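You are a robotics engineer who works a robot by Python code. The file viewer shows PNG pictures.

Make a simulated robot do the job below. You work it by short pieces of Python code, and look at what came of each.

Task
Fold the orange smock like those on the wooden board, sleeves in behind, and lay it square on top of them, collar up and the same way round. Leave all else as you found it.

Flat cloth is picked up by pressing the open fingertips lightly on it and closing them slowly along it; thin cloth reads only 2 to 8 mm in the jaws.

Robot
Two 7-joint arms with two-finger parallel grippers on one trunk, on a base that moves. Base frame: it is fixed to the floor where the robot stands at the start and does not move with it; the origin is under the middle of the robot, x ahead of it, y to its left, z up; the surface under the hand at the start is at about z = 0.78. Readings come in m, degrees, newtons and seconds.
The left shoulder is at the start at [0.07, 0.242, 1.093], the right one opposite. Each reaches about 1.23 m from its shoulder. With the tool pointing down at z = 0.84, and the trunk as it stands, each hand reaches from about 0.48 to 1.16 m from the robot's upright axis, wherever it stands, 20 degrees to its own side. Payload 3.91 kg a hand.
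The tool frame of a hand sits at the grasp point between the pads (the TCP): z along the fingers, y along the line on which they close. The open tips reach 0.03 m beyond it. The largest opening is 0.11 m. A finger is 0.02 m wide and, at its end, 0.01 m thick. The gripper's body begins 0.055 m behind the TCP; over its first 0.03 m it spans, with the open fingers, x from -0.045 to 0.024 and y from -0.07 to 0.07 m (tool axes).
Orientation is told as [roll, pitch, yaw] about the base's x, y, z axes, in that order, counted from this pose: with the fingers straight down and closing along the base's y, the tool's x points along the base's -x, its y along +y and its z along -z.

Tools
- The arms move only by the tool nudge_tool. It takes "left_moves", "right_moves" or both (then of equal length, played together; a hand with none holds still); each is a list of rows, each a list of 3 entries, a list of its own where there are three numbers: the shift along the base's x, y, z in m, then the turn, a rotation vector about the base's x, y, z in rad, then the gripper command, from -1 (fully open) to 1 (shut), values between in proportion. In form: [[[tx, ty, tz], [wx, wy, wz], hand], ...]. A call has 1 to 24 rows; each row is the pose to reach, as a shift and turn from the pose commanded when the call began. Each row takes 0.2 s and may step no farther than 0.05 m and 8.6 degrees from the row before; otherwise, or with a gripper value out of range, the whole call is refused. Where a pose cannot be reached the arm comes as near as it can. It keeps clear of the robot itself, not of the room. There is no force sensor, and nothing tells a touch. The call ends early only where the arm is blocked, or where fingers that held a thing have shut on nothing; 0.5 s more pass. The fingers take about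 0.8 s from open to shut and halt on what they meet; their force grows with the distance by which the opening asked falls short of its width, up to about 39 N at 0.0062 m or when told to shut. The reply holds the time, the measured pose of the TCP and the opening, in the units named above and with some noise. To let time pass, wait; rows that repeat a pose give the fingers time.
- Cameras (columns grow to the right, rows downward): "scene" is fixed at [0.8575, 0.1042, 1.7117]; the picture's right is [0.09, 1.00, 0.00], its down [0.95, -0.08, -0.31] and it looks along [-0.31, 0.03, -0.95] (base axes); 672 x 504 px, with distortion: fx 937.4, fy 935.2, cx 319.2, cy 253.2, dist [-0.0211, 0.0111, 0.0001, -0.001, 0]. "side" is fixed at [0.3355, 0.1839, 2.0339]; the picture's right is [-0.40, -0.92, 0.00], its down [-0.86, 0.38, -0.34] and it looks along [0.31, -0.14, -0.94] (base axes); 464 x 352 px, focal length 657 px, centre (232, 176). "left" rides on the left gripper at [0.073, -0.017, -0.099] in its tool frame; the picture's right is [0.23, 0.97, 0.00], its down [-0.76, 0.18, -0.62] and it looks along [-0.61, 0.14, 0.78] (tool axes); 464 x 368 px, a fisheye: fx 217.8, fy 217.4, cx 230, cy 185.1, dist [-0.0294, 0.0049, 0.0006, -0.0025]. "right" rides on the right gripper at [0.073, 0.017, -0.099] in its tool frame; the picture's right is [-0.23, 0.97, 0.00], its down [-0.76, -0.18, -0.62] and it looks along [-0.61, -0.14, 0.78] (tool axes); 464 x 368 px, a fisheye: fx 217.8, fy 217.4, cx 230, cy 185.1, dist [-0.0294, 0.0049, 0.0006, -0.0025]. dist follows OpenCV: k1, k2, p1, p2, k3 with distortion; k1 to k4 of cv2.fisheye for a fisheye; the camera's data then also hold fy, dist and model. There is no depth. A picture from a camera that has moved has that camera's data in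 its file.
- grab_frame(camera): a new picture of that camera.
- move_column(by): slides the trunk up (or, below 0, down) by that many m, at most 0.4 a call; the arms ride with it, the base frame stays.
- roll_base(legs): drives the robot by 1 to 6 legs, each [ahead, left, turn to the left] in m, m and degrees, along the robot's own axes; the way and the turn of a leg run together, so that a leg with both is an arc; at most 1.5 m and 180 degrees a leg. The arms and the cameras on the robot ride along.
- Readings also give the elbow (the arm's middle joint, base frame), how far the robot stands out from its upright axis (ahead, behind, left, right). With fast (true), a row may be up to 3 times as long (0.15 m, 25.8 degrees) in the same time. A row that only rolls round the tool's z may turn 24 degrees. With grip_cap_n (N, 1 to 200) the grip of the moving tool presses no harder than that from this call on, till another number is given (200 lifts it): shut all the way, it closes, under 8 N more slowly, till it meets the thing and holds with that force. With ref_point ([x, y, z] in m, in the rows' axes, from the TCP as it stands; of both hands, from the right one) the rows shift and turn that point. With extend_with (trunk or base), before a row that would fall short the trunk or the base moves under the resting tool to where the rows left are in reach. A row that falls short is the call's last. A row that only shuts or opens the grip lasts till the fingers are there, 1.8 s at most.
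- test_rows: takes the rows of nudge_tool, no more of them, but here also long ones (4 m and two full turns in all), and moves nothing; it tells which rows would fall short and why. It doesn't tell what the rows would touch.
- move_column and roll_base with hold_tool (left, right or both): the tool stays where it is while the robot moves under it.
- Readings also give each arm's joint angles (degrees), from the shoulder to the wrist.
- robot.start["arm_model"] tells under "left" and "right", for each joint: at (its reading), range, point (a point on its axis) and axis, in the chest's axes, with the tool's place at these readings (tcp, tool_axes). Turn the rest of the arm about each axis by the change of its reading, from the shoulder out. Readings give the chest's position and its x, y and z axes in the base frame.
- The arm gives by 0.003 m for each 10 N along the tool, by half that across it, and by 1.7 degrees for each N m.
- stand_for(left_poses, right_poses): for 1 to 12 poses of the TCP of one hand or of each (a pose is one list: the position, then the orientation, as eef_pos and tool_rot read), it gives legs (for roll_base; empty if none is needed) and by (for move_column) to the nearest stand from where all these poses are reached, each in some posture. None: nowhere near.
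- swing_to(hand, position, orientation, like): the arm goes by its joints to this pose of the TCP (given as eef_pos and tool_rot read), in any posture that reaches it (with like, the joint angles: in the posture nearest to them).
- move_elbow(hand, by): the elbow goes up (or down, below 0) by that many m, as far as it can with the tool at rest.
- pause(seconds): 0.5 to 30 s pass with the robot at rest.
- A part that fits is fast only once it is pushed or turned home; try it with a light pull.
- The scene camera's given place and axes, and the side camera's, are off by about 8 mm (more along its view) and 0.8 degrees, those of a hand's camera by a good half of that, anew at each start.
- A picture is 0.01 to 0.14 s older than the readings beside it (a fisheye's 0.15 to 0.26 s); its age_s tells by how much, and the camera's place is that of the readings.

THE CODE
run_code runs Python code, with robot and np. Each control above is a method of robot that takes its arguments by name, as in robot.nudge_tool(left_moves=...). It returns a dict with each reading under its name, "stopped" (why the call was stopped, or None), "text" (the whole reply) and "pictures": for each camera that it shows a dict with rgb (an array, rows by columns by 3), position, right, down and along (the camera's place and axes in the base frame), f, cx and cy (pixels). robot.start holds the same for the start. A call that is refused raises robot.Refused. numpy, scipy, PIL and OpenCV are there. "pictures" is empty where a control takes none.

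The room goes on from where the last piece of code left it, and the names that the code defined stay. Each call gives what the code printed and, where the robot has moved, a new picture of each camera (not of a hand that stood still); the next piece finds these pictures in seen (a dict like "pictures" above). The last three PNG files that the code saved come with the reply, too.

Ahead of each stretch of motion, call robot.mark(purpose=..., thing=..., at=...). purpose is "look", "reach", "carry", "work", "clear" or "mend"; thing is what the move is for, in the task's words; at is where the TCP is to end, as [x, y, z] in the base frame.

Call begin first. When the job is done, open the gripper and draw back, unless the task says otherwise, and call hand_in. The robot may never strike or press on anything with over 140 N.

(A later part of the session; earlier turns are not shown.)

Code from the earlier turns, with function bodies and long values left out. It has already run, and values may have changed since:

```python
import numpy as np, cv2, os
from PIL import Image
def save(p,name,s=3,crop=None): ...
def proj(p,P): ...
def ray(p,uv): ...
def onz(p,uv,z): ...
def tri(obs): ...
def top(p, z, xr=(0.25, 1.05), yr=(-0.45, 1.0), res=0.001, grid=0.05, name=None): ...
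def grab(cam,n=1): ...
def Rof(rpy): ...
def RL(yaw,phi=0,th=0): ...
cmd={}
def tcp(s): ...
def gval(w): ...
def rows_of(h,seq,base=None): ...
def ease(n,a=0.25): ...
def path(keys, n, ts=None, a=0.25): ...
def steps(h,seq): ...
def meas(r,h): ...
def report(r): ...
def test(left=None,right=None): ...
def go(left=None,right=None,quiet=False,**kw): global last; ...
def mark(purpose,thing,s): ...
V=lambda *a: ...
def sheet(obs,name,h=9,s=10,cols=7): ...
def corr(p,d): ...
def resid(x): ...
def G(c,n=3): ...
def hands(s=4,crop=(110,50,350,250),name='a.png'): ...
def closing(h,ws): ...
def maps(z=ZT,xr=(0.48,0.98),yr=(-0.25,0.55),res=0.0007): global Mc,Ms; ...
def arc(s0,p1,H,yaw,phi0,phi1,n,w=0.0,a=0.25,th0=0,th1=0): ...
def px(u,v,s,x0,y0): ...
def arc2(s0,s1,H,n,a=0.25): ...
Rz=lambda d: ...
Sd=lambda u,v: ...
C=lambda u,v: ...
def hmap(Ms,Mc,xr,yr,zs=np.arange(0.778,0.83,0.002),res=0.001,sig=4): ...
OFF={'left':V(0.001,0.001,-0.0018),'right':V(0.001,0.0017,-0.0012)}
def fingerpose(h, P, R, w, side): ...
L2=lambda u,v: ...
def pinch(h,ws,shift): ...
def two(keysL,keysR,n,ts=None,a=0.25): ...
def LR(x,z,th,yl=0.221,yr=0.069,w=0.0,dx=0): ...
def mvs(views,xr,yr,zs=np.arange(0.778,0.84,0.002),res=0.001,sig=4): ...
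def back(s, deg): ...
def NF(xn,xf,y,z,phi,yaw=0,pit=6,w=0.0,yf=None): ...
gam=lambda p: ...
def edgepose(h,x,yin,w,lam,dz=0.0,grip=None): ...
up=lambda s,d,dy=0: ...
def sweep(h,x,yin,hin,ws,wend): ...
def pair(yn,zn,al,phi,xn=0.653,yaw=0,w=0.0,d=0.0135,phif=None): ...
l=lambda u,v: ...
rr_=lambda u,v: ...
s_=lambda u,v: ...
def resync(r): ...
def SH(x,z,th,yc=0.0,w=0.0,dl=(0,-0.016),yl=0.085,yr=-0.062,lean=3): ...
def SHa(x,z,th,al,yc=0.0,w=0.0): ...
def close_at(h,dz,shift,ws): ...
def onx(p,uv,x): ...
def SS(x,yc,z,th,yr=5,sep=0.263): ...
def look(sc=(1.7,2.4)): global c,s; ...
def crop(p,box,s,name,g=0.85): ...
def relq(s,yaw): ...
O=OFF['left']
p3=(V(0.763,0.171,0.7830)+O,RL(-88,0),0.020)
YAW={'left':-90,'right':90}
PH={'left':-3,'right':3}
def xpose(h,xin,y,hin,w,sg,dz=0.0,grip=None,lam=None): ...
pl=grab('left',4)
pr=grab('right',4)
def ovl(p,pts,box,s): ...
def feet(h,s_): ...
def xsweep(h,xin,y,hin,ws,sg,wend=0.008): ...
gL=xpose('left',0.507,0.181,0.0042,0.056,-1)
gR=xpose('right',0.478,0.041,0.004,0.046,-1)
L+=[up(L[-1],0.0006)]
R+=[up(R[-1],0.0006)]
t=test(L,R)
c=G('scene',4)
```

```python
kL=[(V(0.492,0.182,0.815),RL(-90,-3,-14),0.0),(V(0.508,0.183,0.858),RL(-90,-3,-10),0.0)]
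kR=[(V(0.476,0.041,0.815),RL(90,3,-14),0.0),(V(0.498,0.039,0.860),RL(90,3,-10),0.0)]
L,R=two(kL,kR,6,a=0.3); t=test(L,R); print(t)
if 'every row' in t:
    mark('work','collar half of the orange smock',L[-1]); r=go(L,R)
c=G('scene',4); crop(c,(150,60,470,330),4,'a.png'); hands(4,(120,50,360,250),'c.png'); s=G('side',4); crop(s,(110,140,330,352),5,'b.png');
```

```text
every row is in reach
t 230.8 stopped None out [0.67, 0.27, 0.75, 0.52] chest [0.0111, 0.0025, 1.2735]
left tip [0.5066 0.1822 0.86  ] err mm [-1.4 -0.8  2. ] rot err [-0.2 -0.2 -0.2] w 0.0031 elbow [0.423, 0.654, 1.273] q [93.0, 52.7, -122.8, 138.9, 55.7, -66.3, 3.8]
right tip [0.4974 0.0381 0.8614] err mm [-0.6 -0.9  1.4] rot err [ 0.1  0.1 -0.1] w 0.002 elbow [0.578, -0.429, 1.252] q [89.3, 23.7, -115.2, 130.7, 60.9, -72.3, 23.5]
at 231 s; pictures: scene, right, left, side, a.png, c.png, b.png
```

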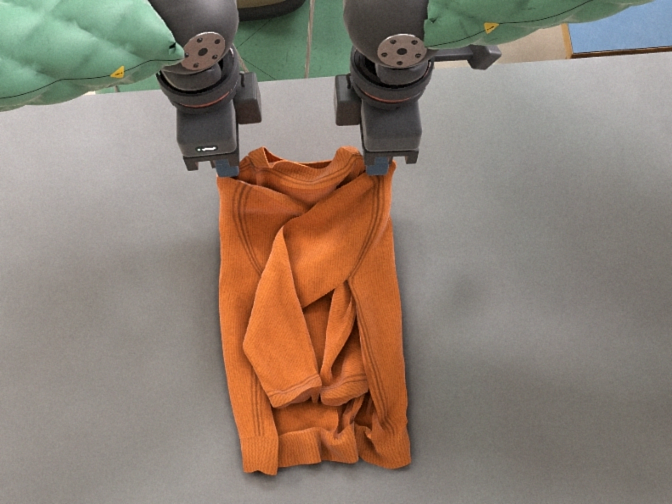

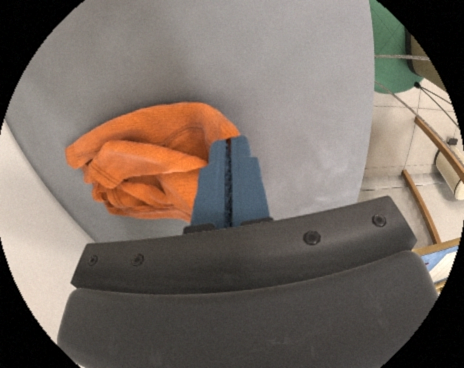

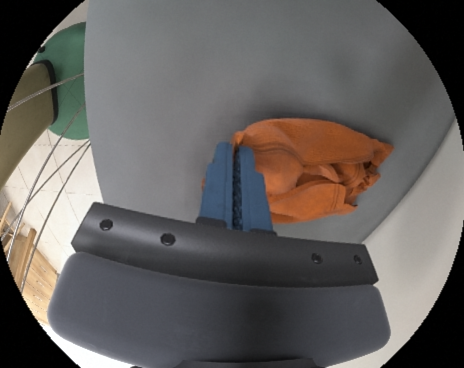

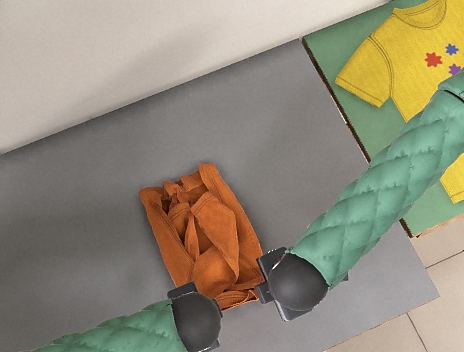

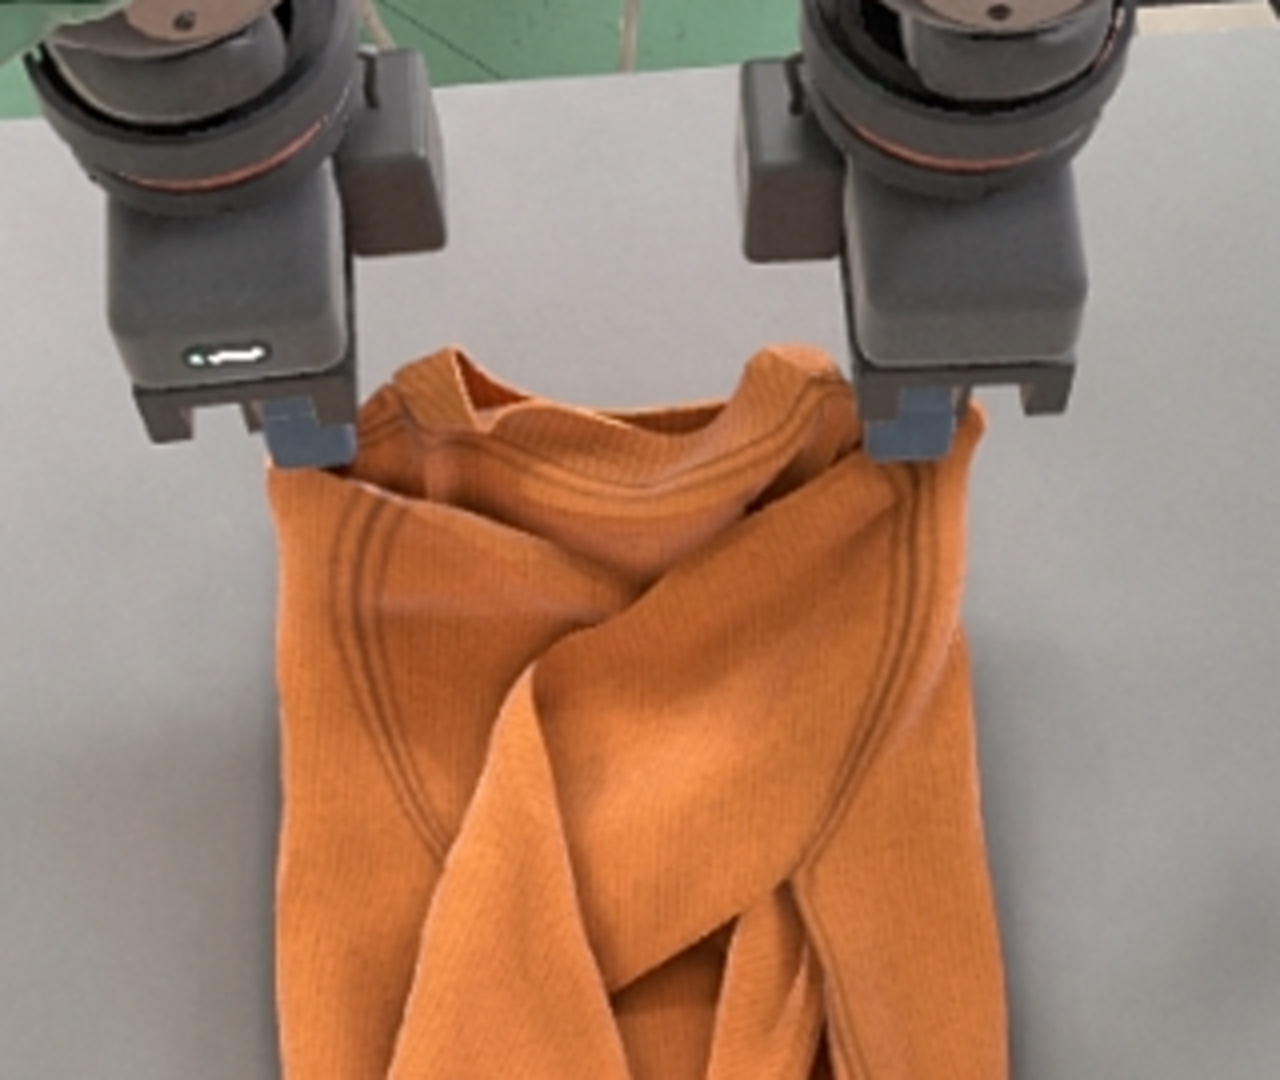

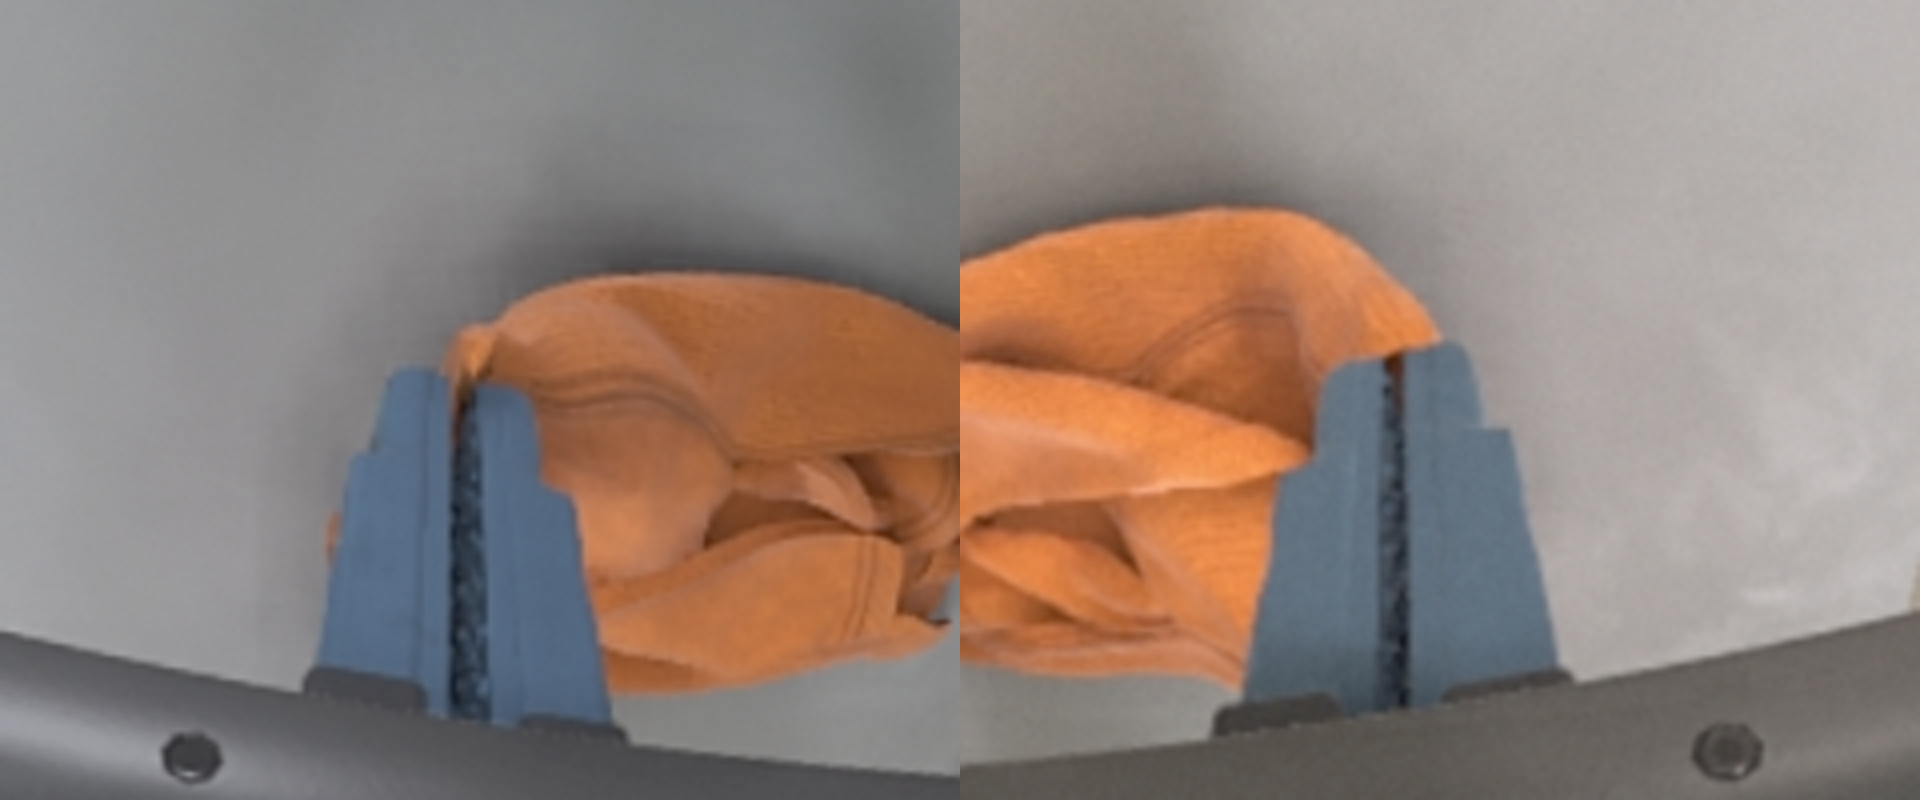

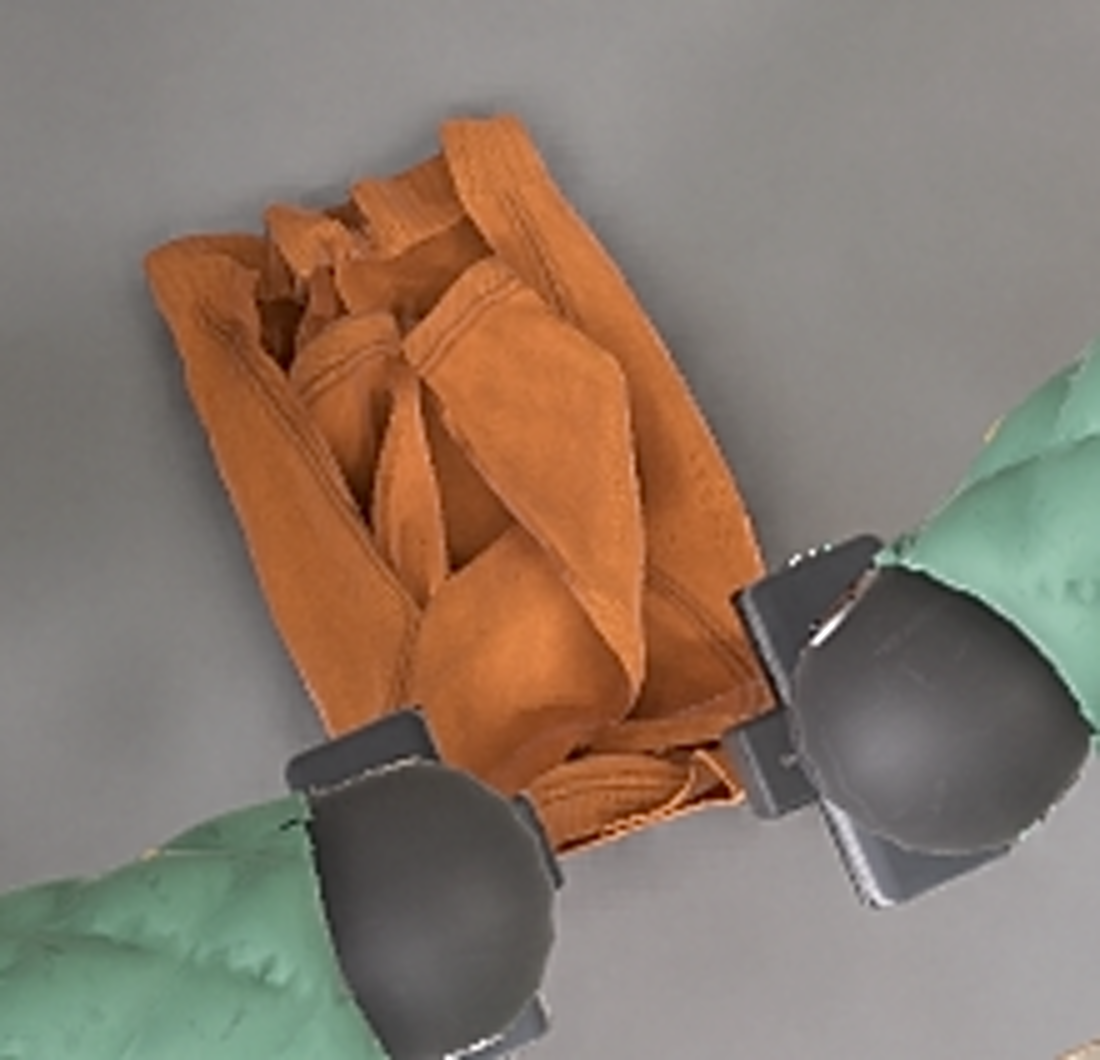

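```python
arc=[(0.555,0.905,-5),(0.625,0.922,3),(0.695,0.900,11),(0.745,0.855,17),(0.768,0.815,20)]
kL=[(V(x-0.004*(i/4),0.182,z-0.002),RL(-90,-3,th),0.0) for i,(x,z,th) in enumerate(arc)]
kR=[(V(x,0.038,z),RL(90,3,th),0.0) for x,z,th in arc]
L,R=two(kL,kR,14,a=0.25); print(steps('left',L)); t=test(L,R); print(t)
if 'every row' in t:
    mark('work','collar half of the orange smock',L[-1]); r=go(L,R)
maps(0.795,(0.45,0.88),(-0.1,0.32),0.0005); hands(4,(120,50,360,250),'c.png')
```

```text
(np.float64(0.031), np.float64(3.2))
every row is in reach
t 234.1 stopped None out [0.91, 0.27, 0.63, 0.47] chest [0.015, 0.0017, 1.2721]
left tip [0.7627 0.1808 0.8143] err mm [-1.3 -1.2  1.3] rot err [-0.1 -0.2 -0.1] w 0.0029 elbow [0.528, 0.531, 1.249] q [89.0, 35.7, -115.2, 89.1, 107.3, -74.1, -42.4]
right tip [0.7669 0.037  0.8158] err mm [-1.1 -1.   0.8] rot err [ 0.3 -0.   0.1] w 0.002 elbow [0.589, -0.382, 1.2] q [83.2, 18.7, -106.4, 80.9, 105.5, -77.1, -31.3]
at 234 s; pictures: scene, right, left, side, a.png, b.png, c.png
```

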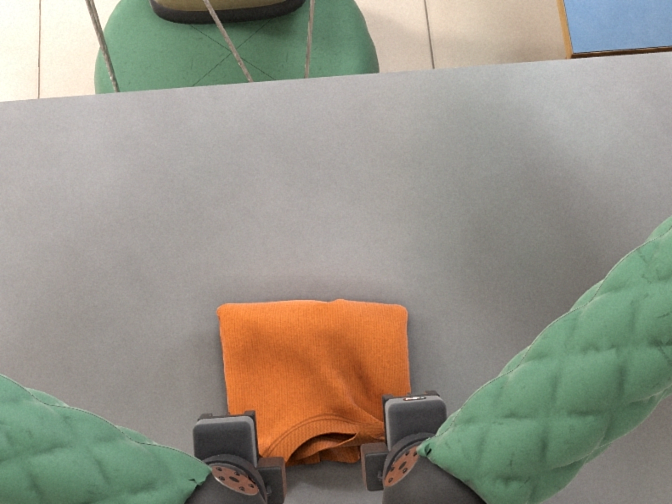

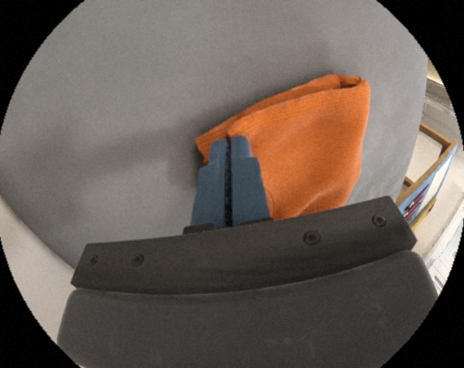

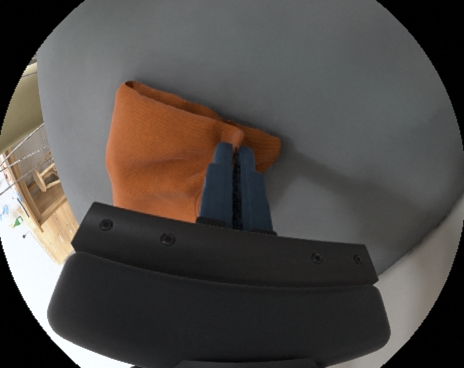

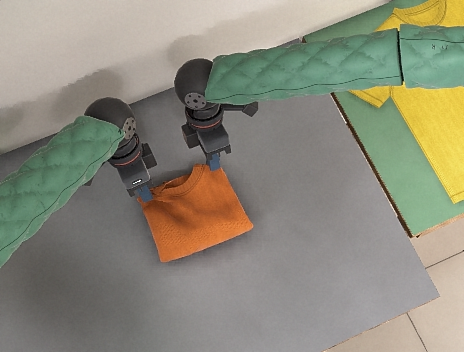

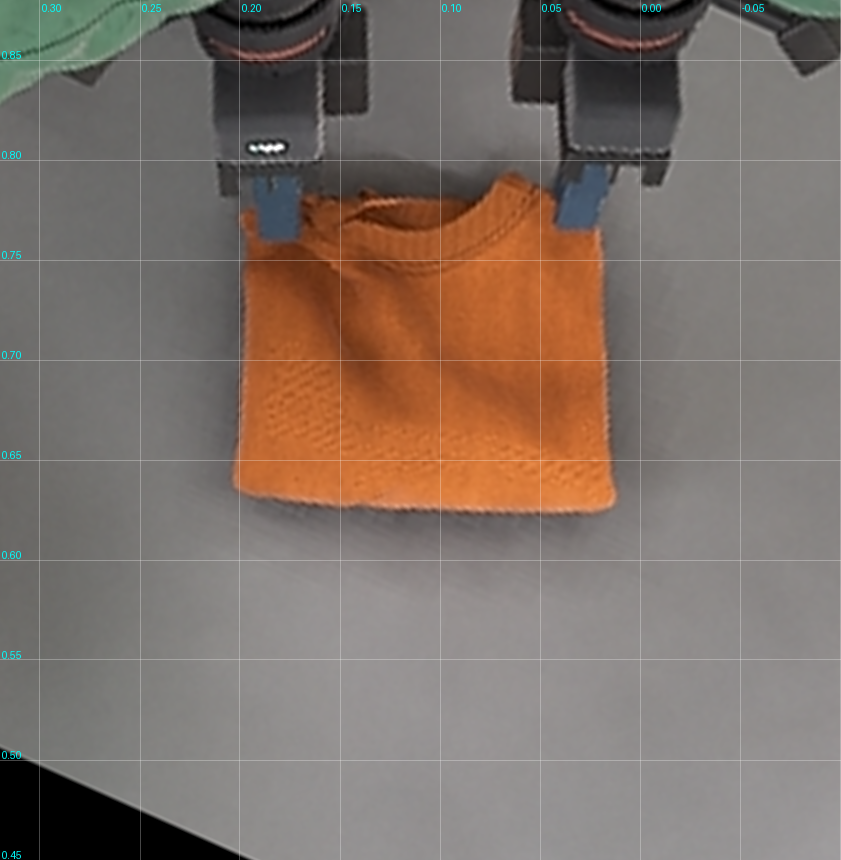

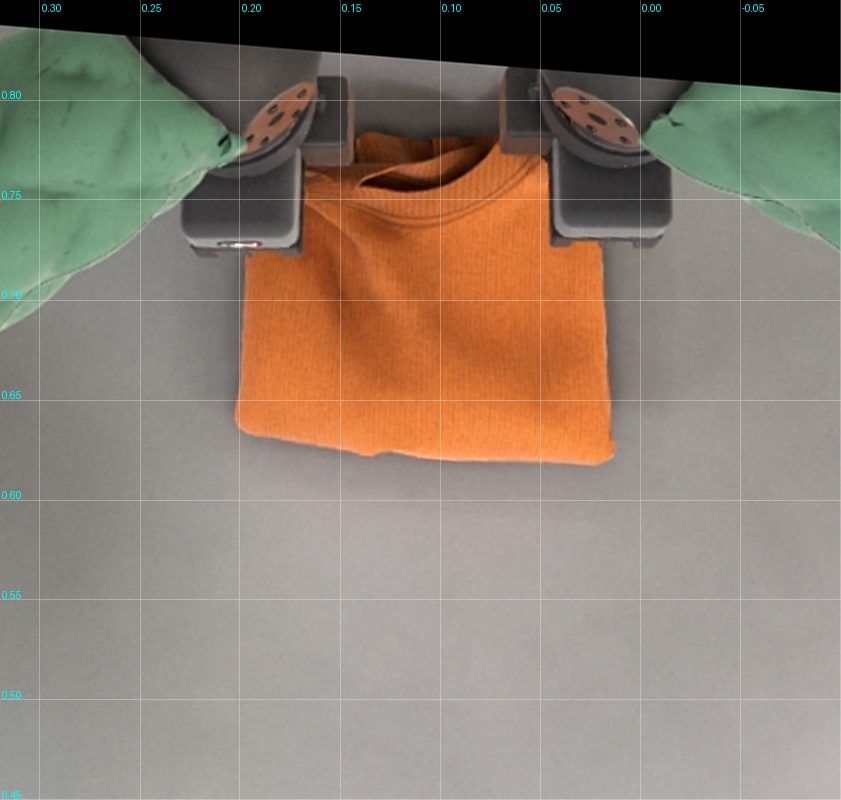

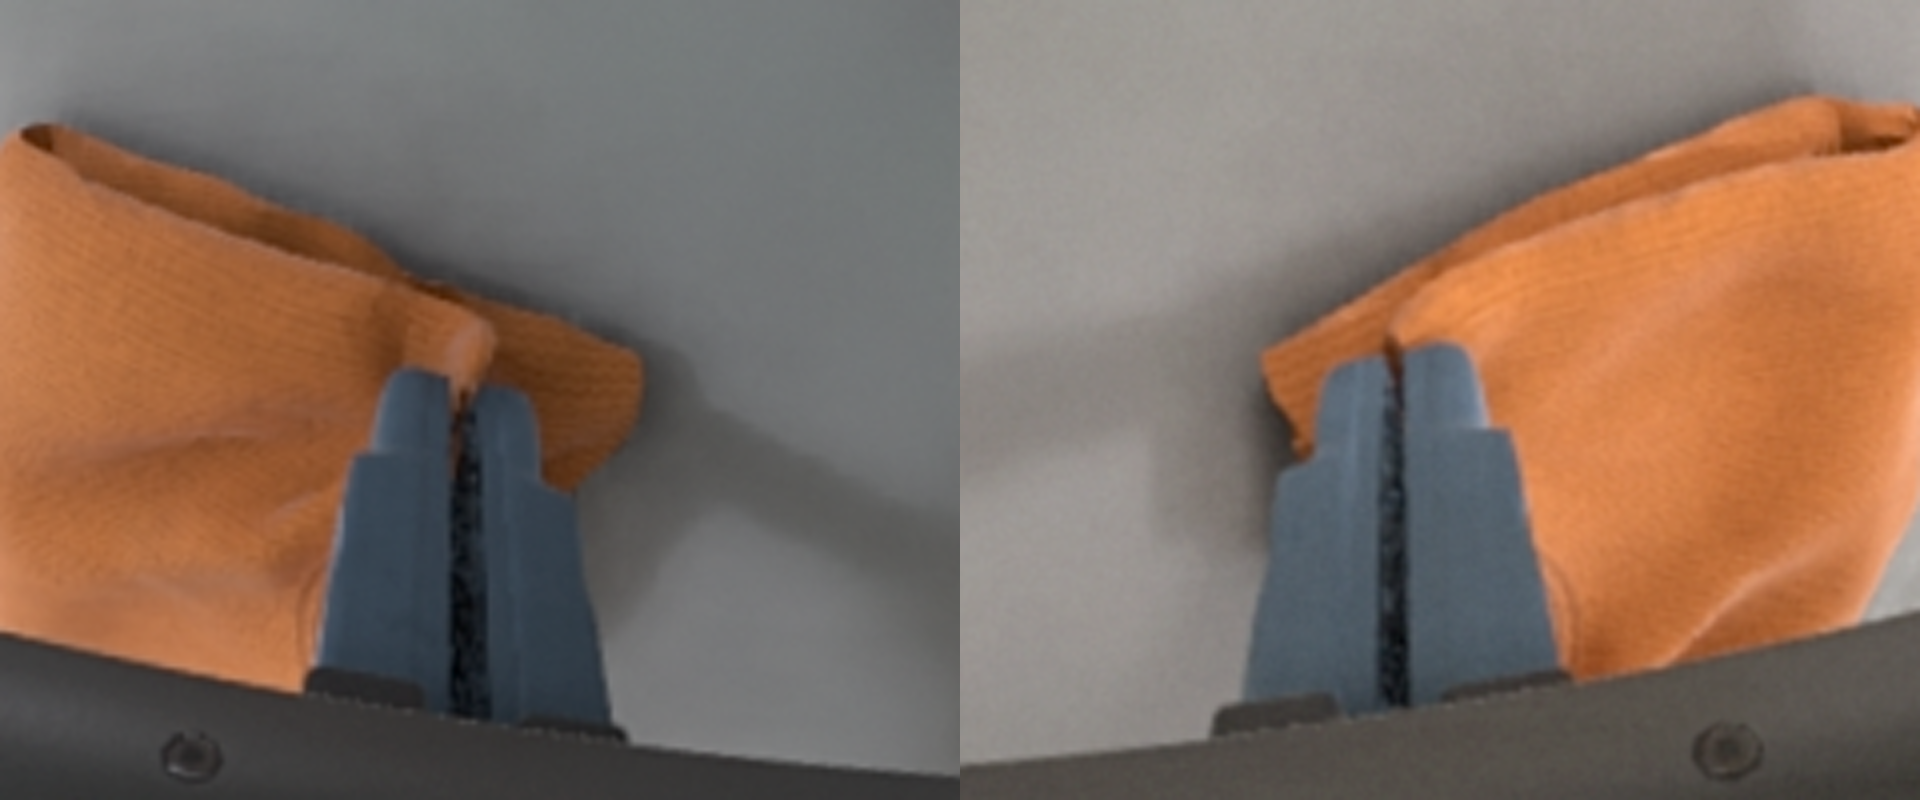

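```python
dL=(V(0.757,0.178,0.798),RL(-90,-3,20),0.0); dR=(V(0.774,0.041,0.798),RL(90,3,20),0.0)
L,R=two([dL],[dR],3,a=0.4)
L+=[(dL[0]+V(0.006,0,-0.002),RL(-90,-3,19),0.016),(dL[0]+V(0.016,0,0.002),RL(-90,-3,17),0.028),(dL[0]+V(0.021,-0.001,0.012),RL(-90,-3,12),0.042),(V(0.779,0.177,0.820),RL(-90,-3,7),0.054)]
R+=[(dR[0]+V(0.005,0,-0.001),RL(90,3,19),0.014),(dR[0]+V(0.010,0,0.005),RL(90,3,17),0.024),(dR[0]+V(0.009,0.001,0.014),RL(90,3,12),0.040),(V(0.778,0.043,0.820),RL(90,3,7),0.054)]
print(steps('left',L),steps('right',R))
mark('reach','far corners of the folded smock',L[-1]); r=go(L,R)
maps(0.795,(0.55,0.88),(-0.1,0.32),0.0004); hands(4,(120,50,360,250),'c.png')
```

```text
(np.float64(0.011), np.float64(5.0)) (np.float64(0.0114), np.float64(5.0))
t 236.1 stopped None out [0.87, 0.27, 0.64, 0.48] chest [0.0134, 0.002, 1.273]
left tip [0.7771 0.1757 0.8219] err mm [-1.9 -1.3  1.9] rot err [-0.  -0.1 -0.2] w 0.054 elbow [0.52, 0.545, 1.266] q [91.1, 37.5, -116.3, 94.9, 96.2, -65.4, -35.7]
right tip [0.7768 0.0416 0.8209] err mm [-1.2 -1.4  0.9] rot err [0.2 0.2 0.1] w 0.0542 elbow [0.588, -0.394, 1.223] q [85.7, 19.9, -108.7, 87.2, 94.6, -69.2, -24.1]
at 236 s; pictures: scene, right, left, side, a.png, b.png, c.png
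```

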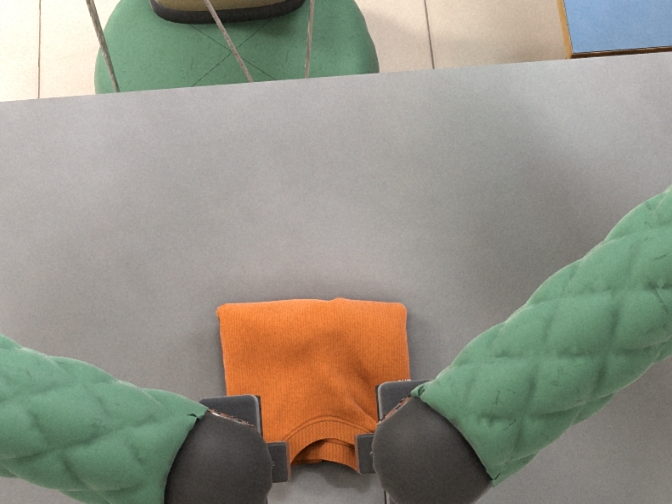

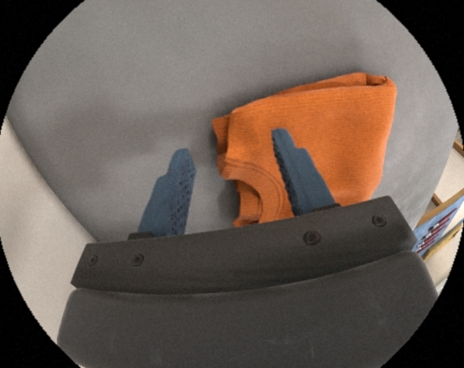

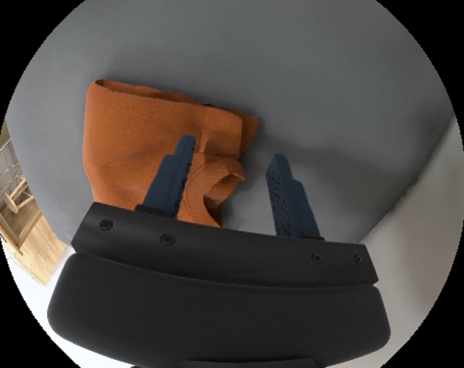

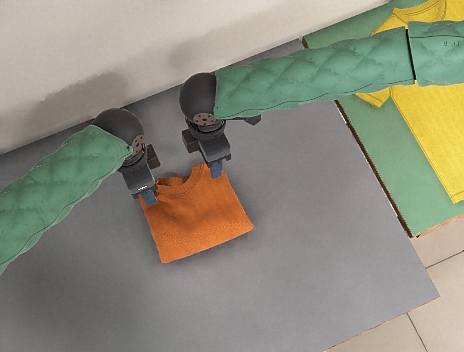

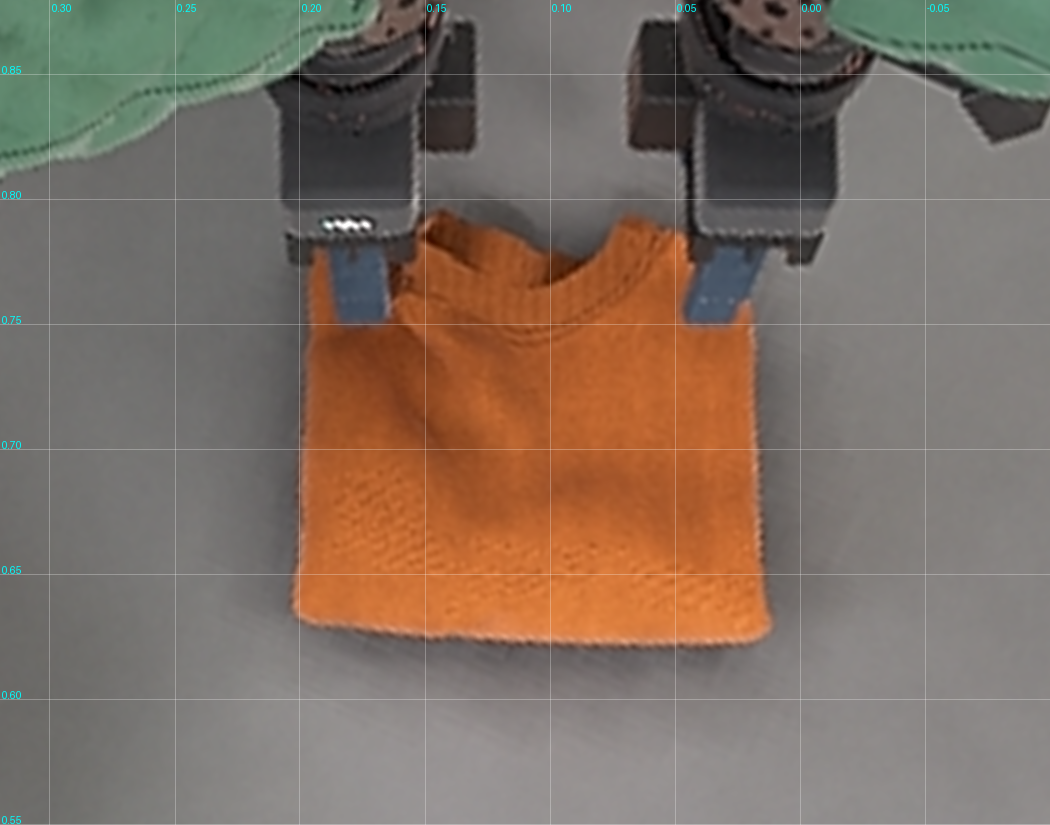

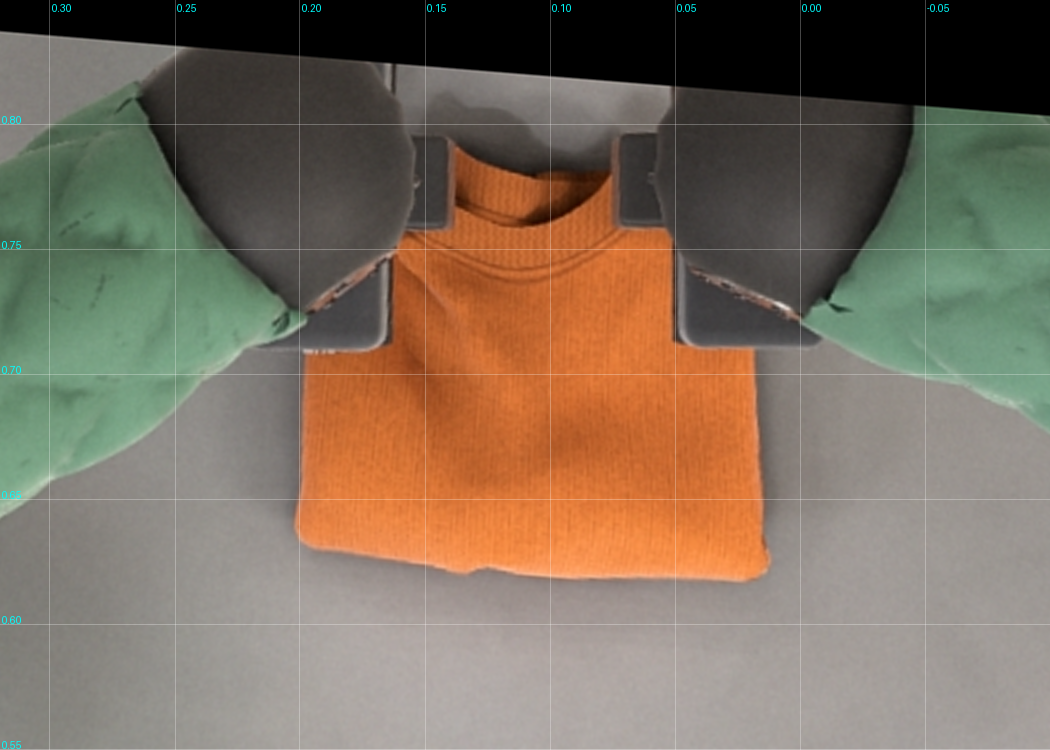

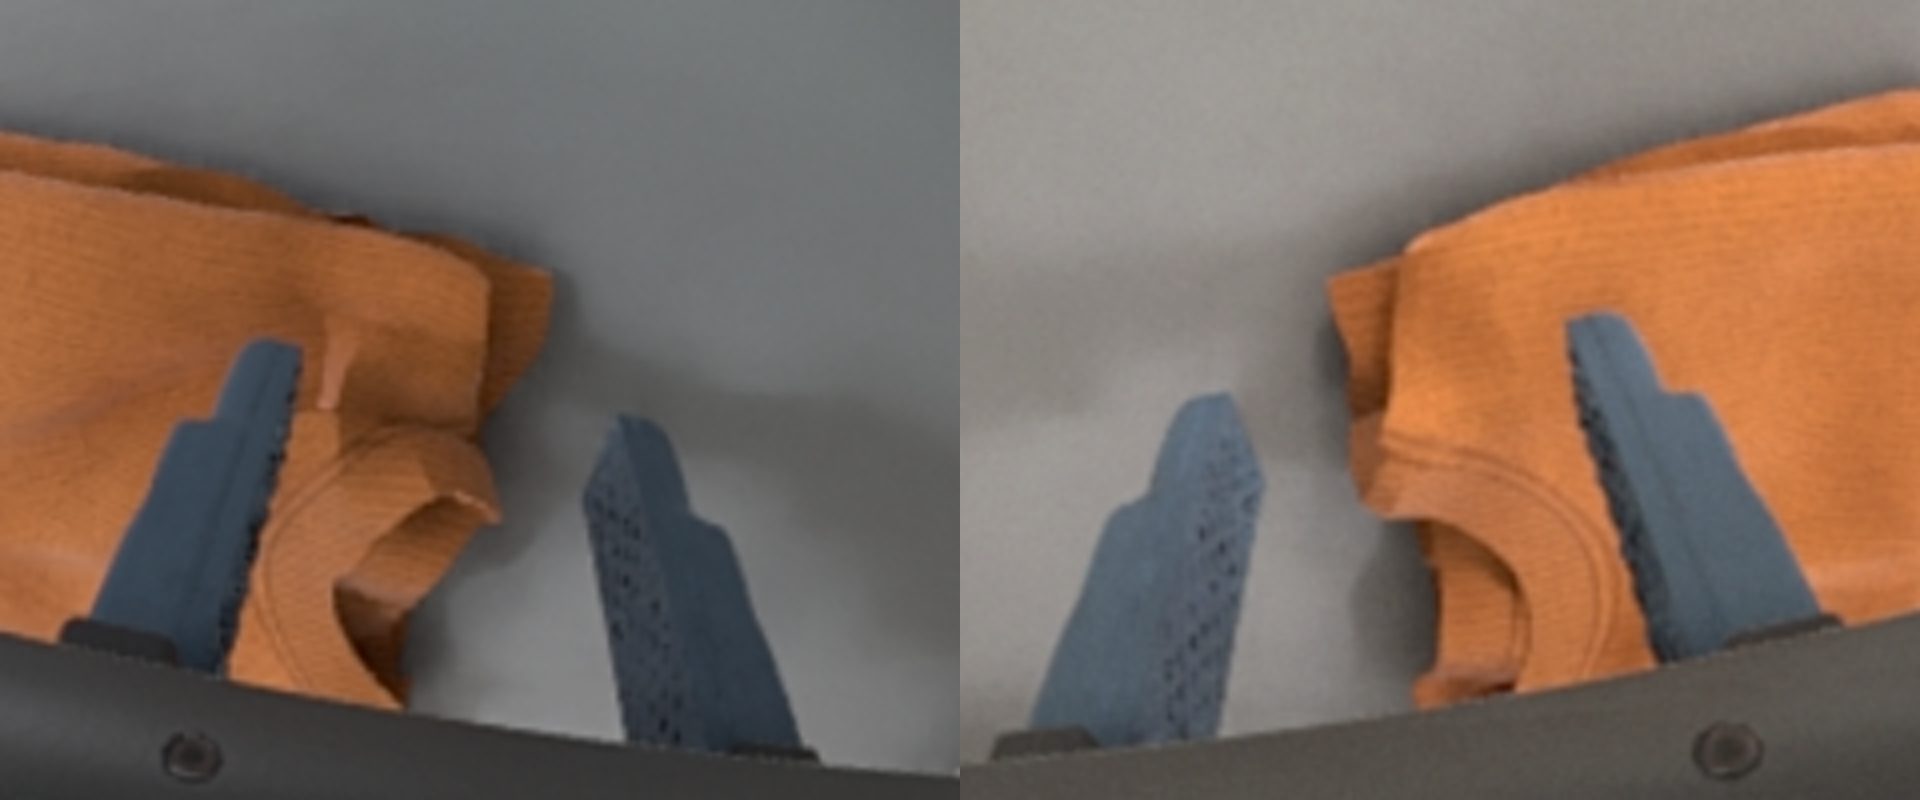

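```python
gL=xpose('left',0.748,0.177,0.0065,0.056,1); gR=xpose('right',0.747,0.043,0.0065,0.056,1)
L,R=two([gL],[gR],5,a=0.35)
mark('reach','far corners of the folded smock',L[-1]); r=go(L,R)
hands(5,(140,60,340,230),'c.png')
```

```text
t 237.9 stopped None out [0.86, 0.27, 0.64, 0.48] chest [0.0139, 0.0018, 1.2728]
left tip [0.7756 0.1766 0.7848] err mm [-1.3 -1.4  2. ] rot err [-0.5  0.1 -0.2] w 0.057 elbow [0.521, 0.543, 1.249] q [89.1, 37.1, -117.6, 94.3, 93.2, -61.7, -34.9]
right tip [0.7753 0.044  0.7854] err mm [-0.6 -0.7  2. ] rot err [-0.2  0.4  0.1] w 0.0571 elbow [0.589, -0.386, 1.208] q [84.3, 19.0, -110.6, 86.5, 91.5, -66.4, -22.9]
at 238 s; pictures: scene, right, left, side, c.png
```

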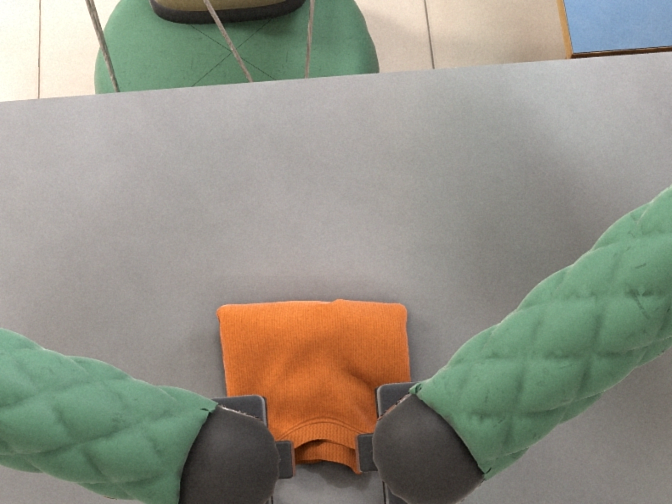

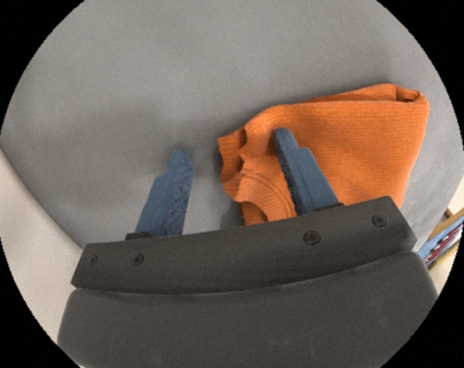

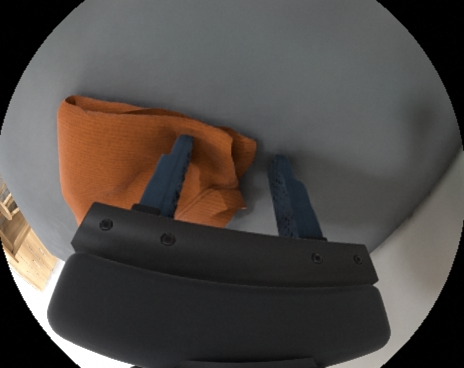

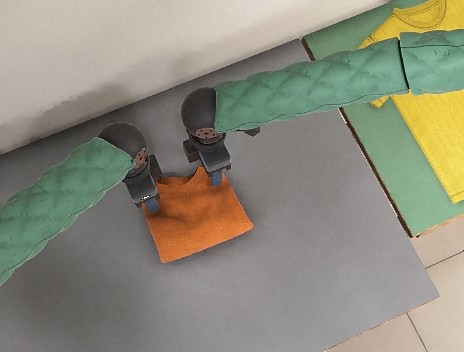

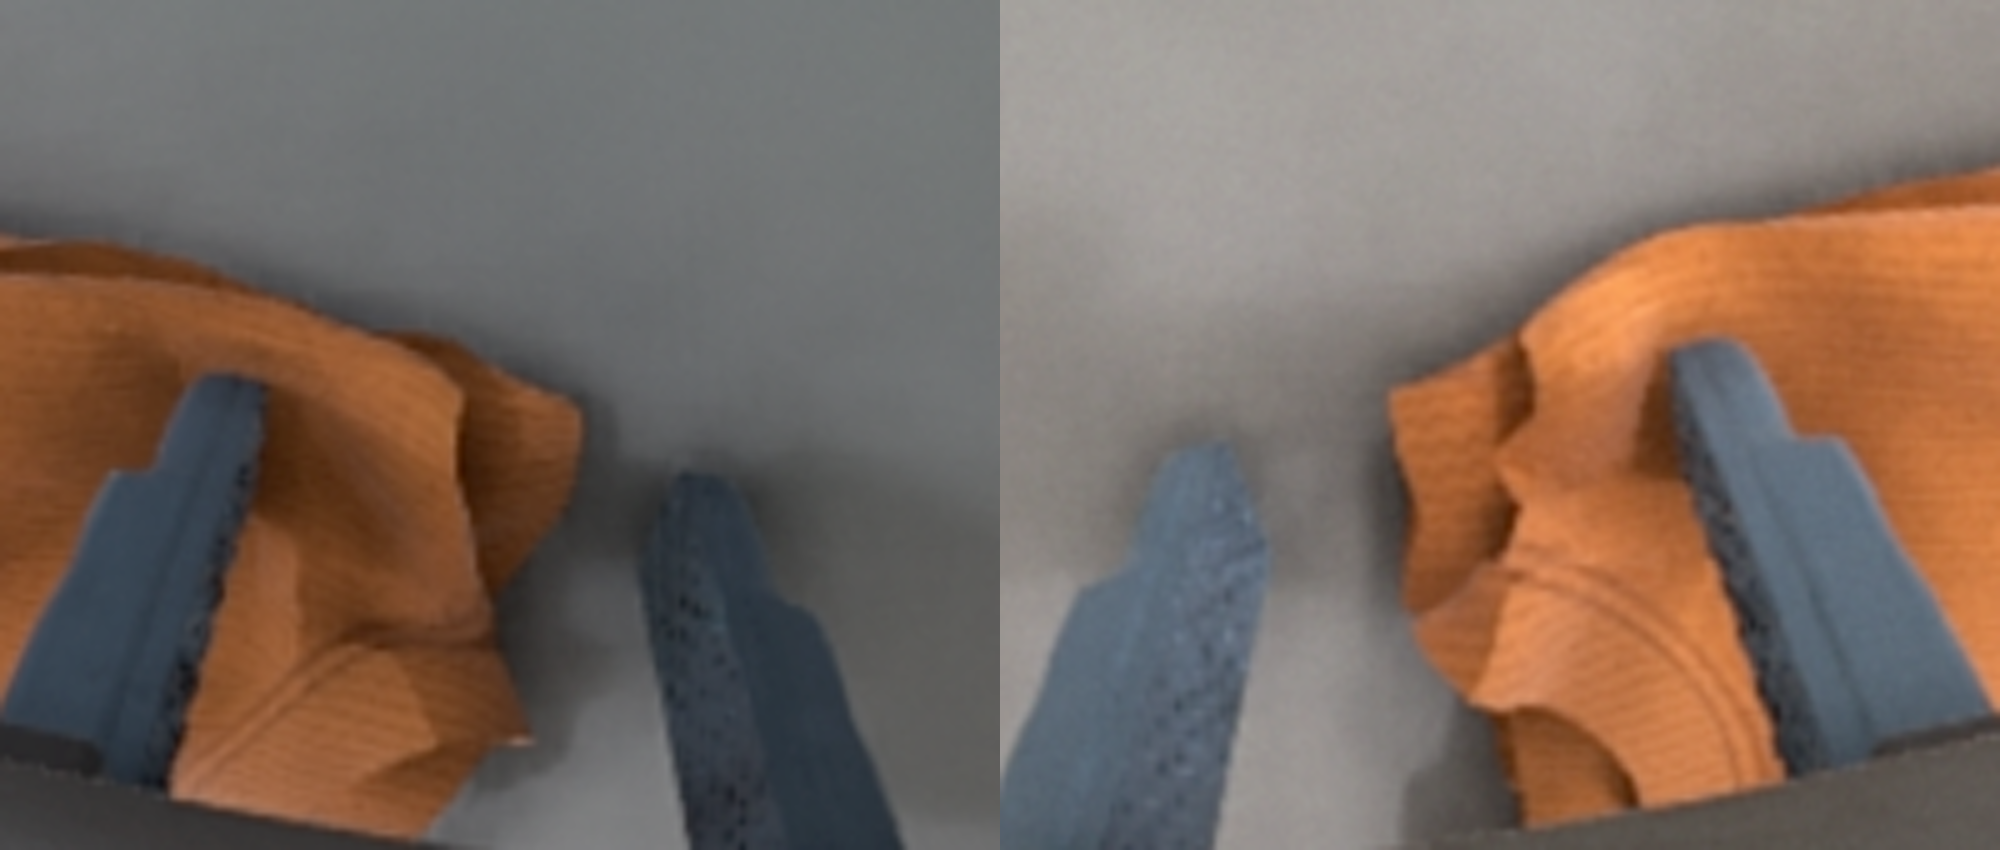

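```python
def xsweep2(h,xin,y,hin,ws,sg,dz,wend=0.014):
    out=[xpose(h,xin,y,hin,w,sg,dz) for w in ws]
    l=np.degrees(np.arcsin((hin-0.0008)/(wend+0.010)))
    return out+[xpose(h,xin,y,hin,0.008,sg,dz+0.0008,grip=0.0,lam=l)]
ws=[0.051,0.045,0.039,0.033,0.027,0.021,0.015]
L=xsweep2('left',0.748,0.177,0.0060,ws,1,-0.0014); R=xsweep2('right',0.747,0.043,0.0068,ws,1,-0.0012)
L+=[up(L[-1],0.0006)]; R+=[up(R[-1],0.0006)]
print(steps('left',L),steps('right',R))
mark('reach','far corners of the folded smock',L[-1]); r=go(L,R)
hands(5,(140,60,340,230),'c.png'); s=G('side',5); crop(s,(110,140,280,280),8,'a.png');
```

```text
(np.float64(0.0032), np.float64(2.35)) (np.float64(0.0031), np.float64(2.73))
t 240.1 stopped None out [0.87, 0.27, 0.64, 0.48] chest [0.0139, 0.0017, 1.2727]
left tip [0.7533 0.1766 0.7867] err mm [ 0.4 -1.4  4.2] rot err [ 0.  -0.1 -0. ] w 0.006 elbow [0.522, 0.54, 1.243] q [88.2, 36.9, -116.5, 93.4, 99.1, -67.0, -37.4]
right tip [0.7521 0.0441 0.7866] err mm [ 0.2 -0.6  2.8] rot err [-0.1 -0.2  0.2] w 0.0062 elbow [0.587, -0.384, 1.193] q [82.4, 18.9, -108.3, 84.6, 98.9, -71.8, -26.9]
at 241 s; pictures: scene, right, left, side, c.png, a.png
```

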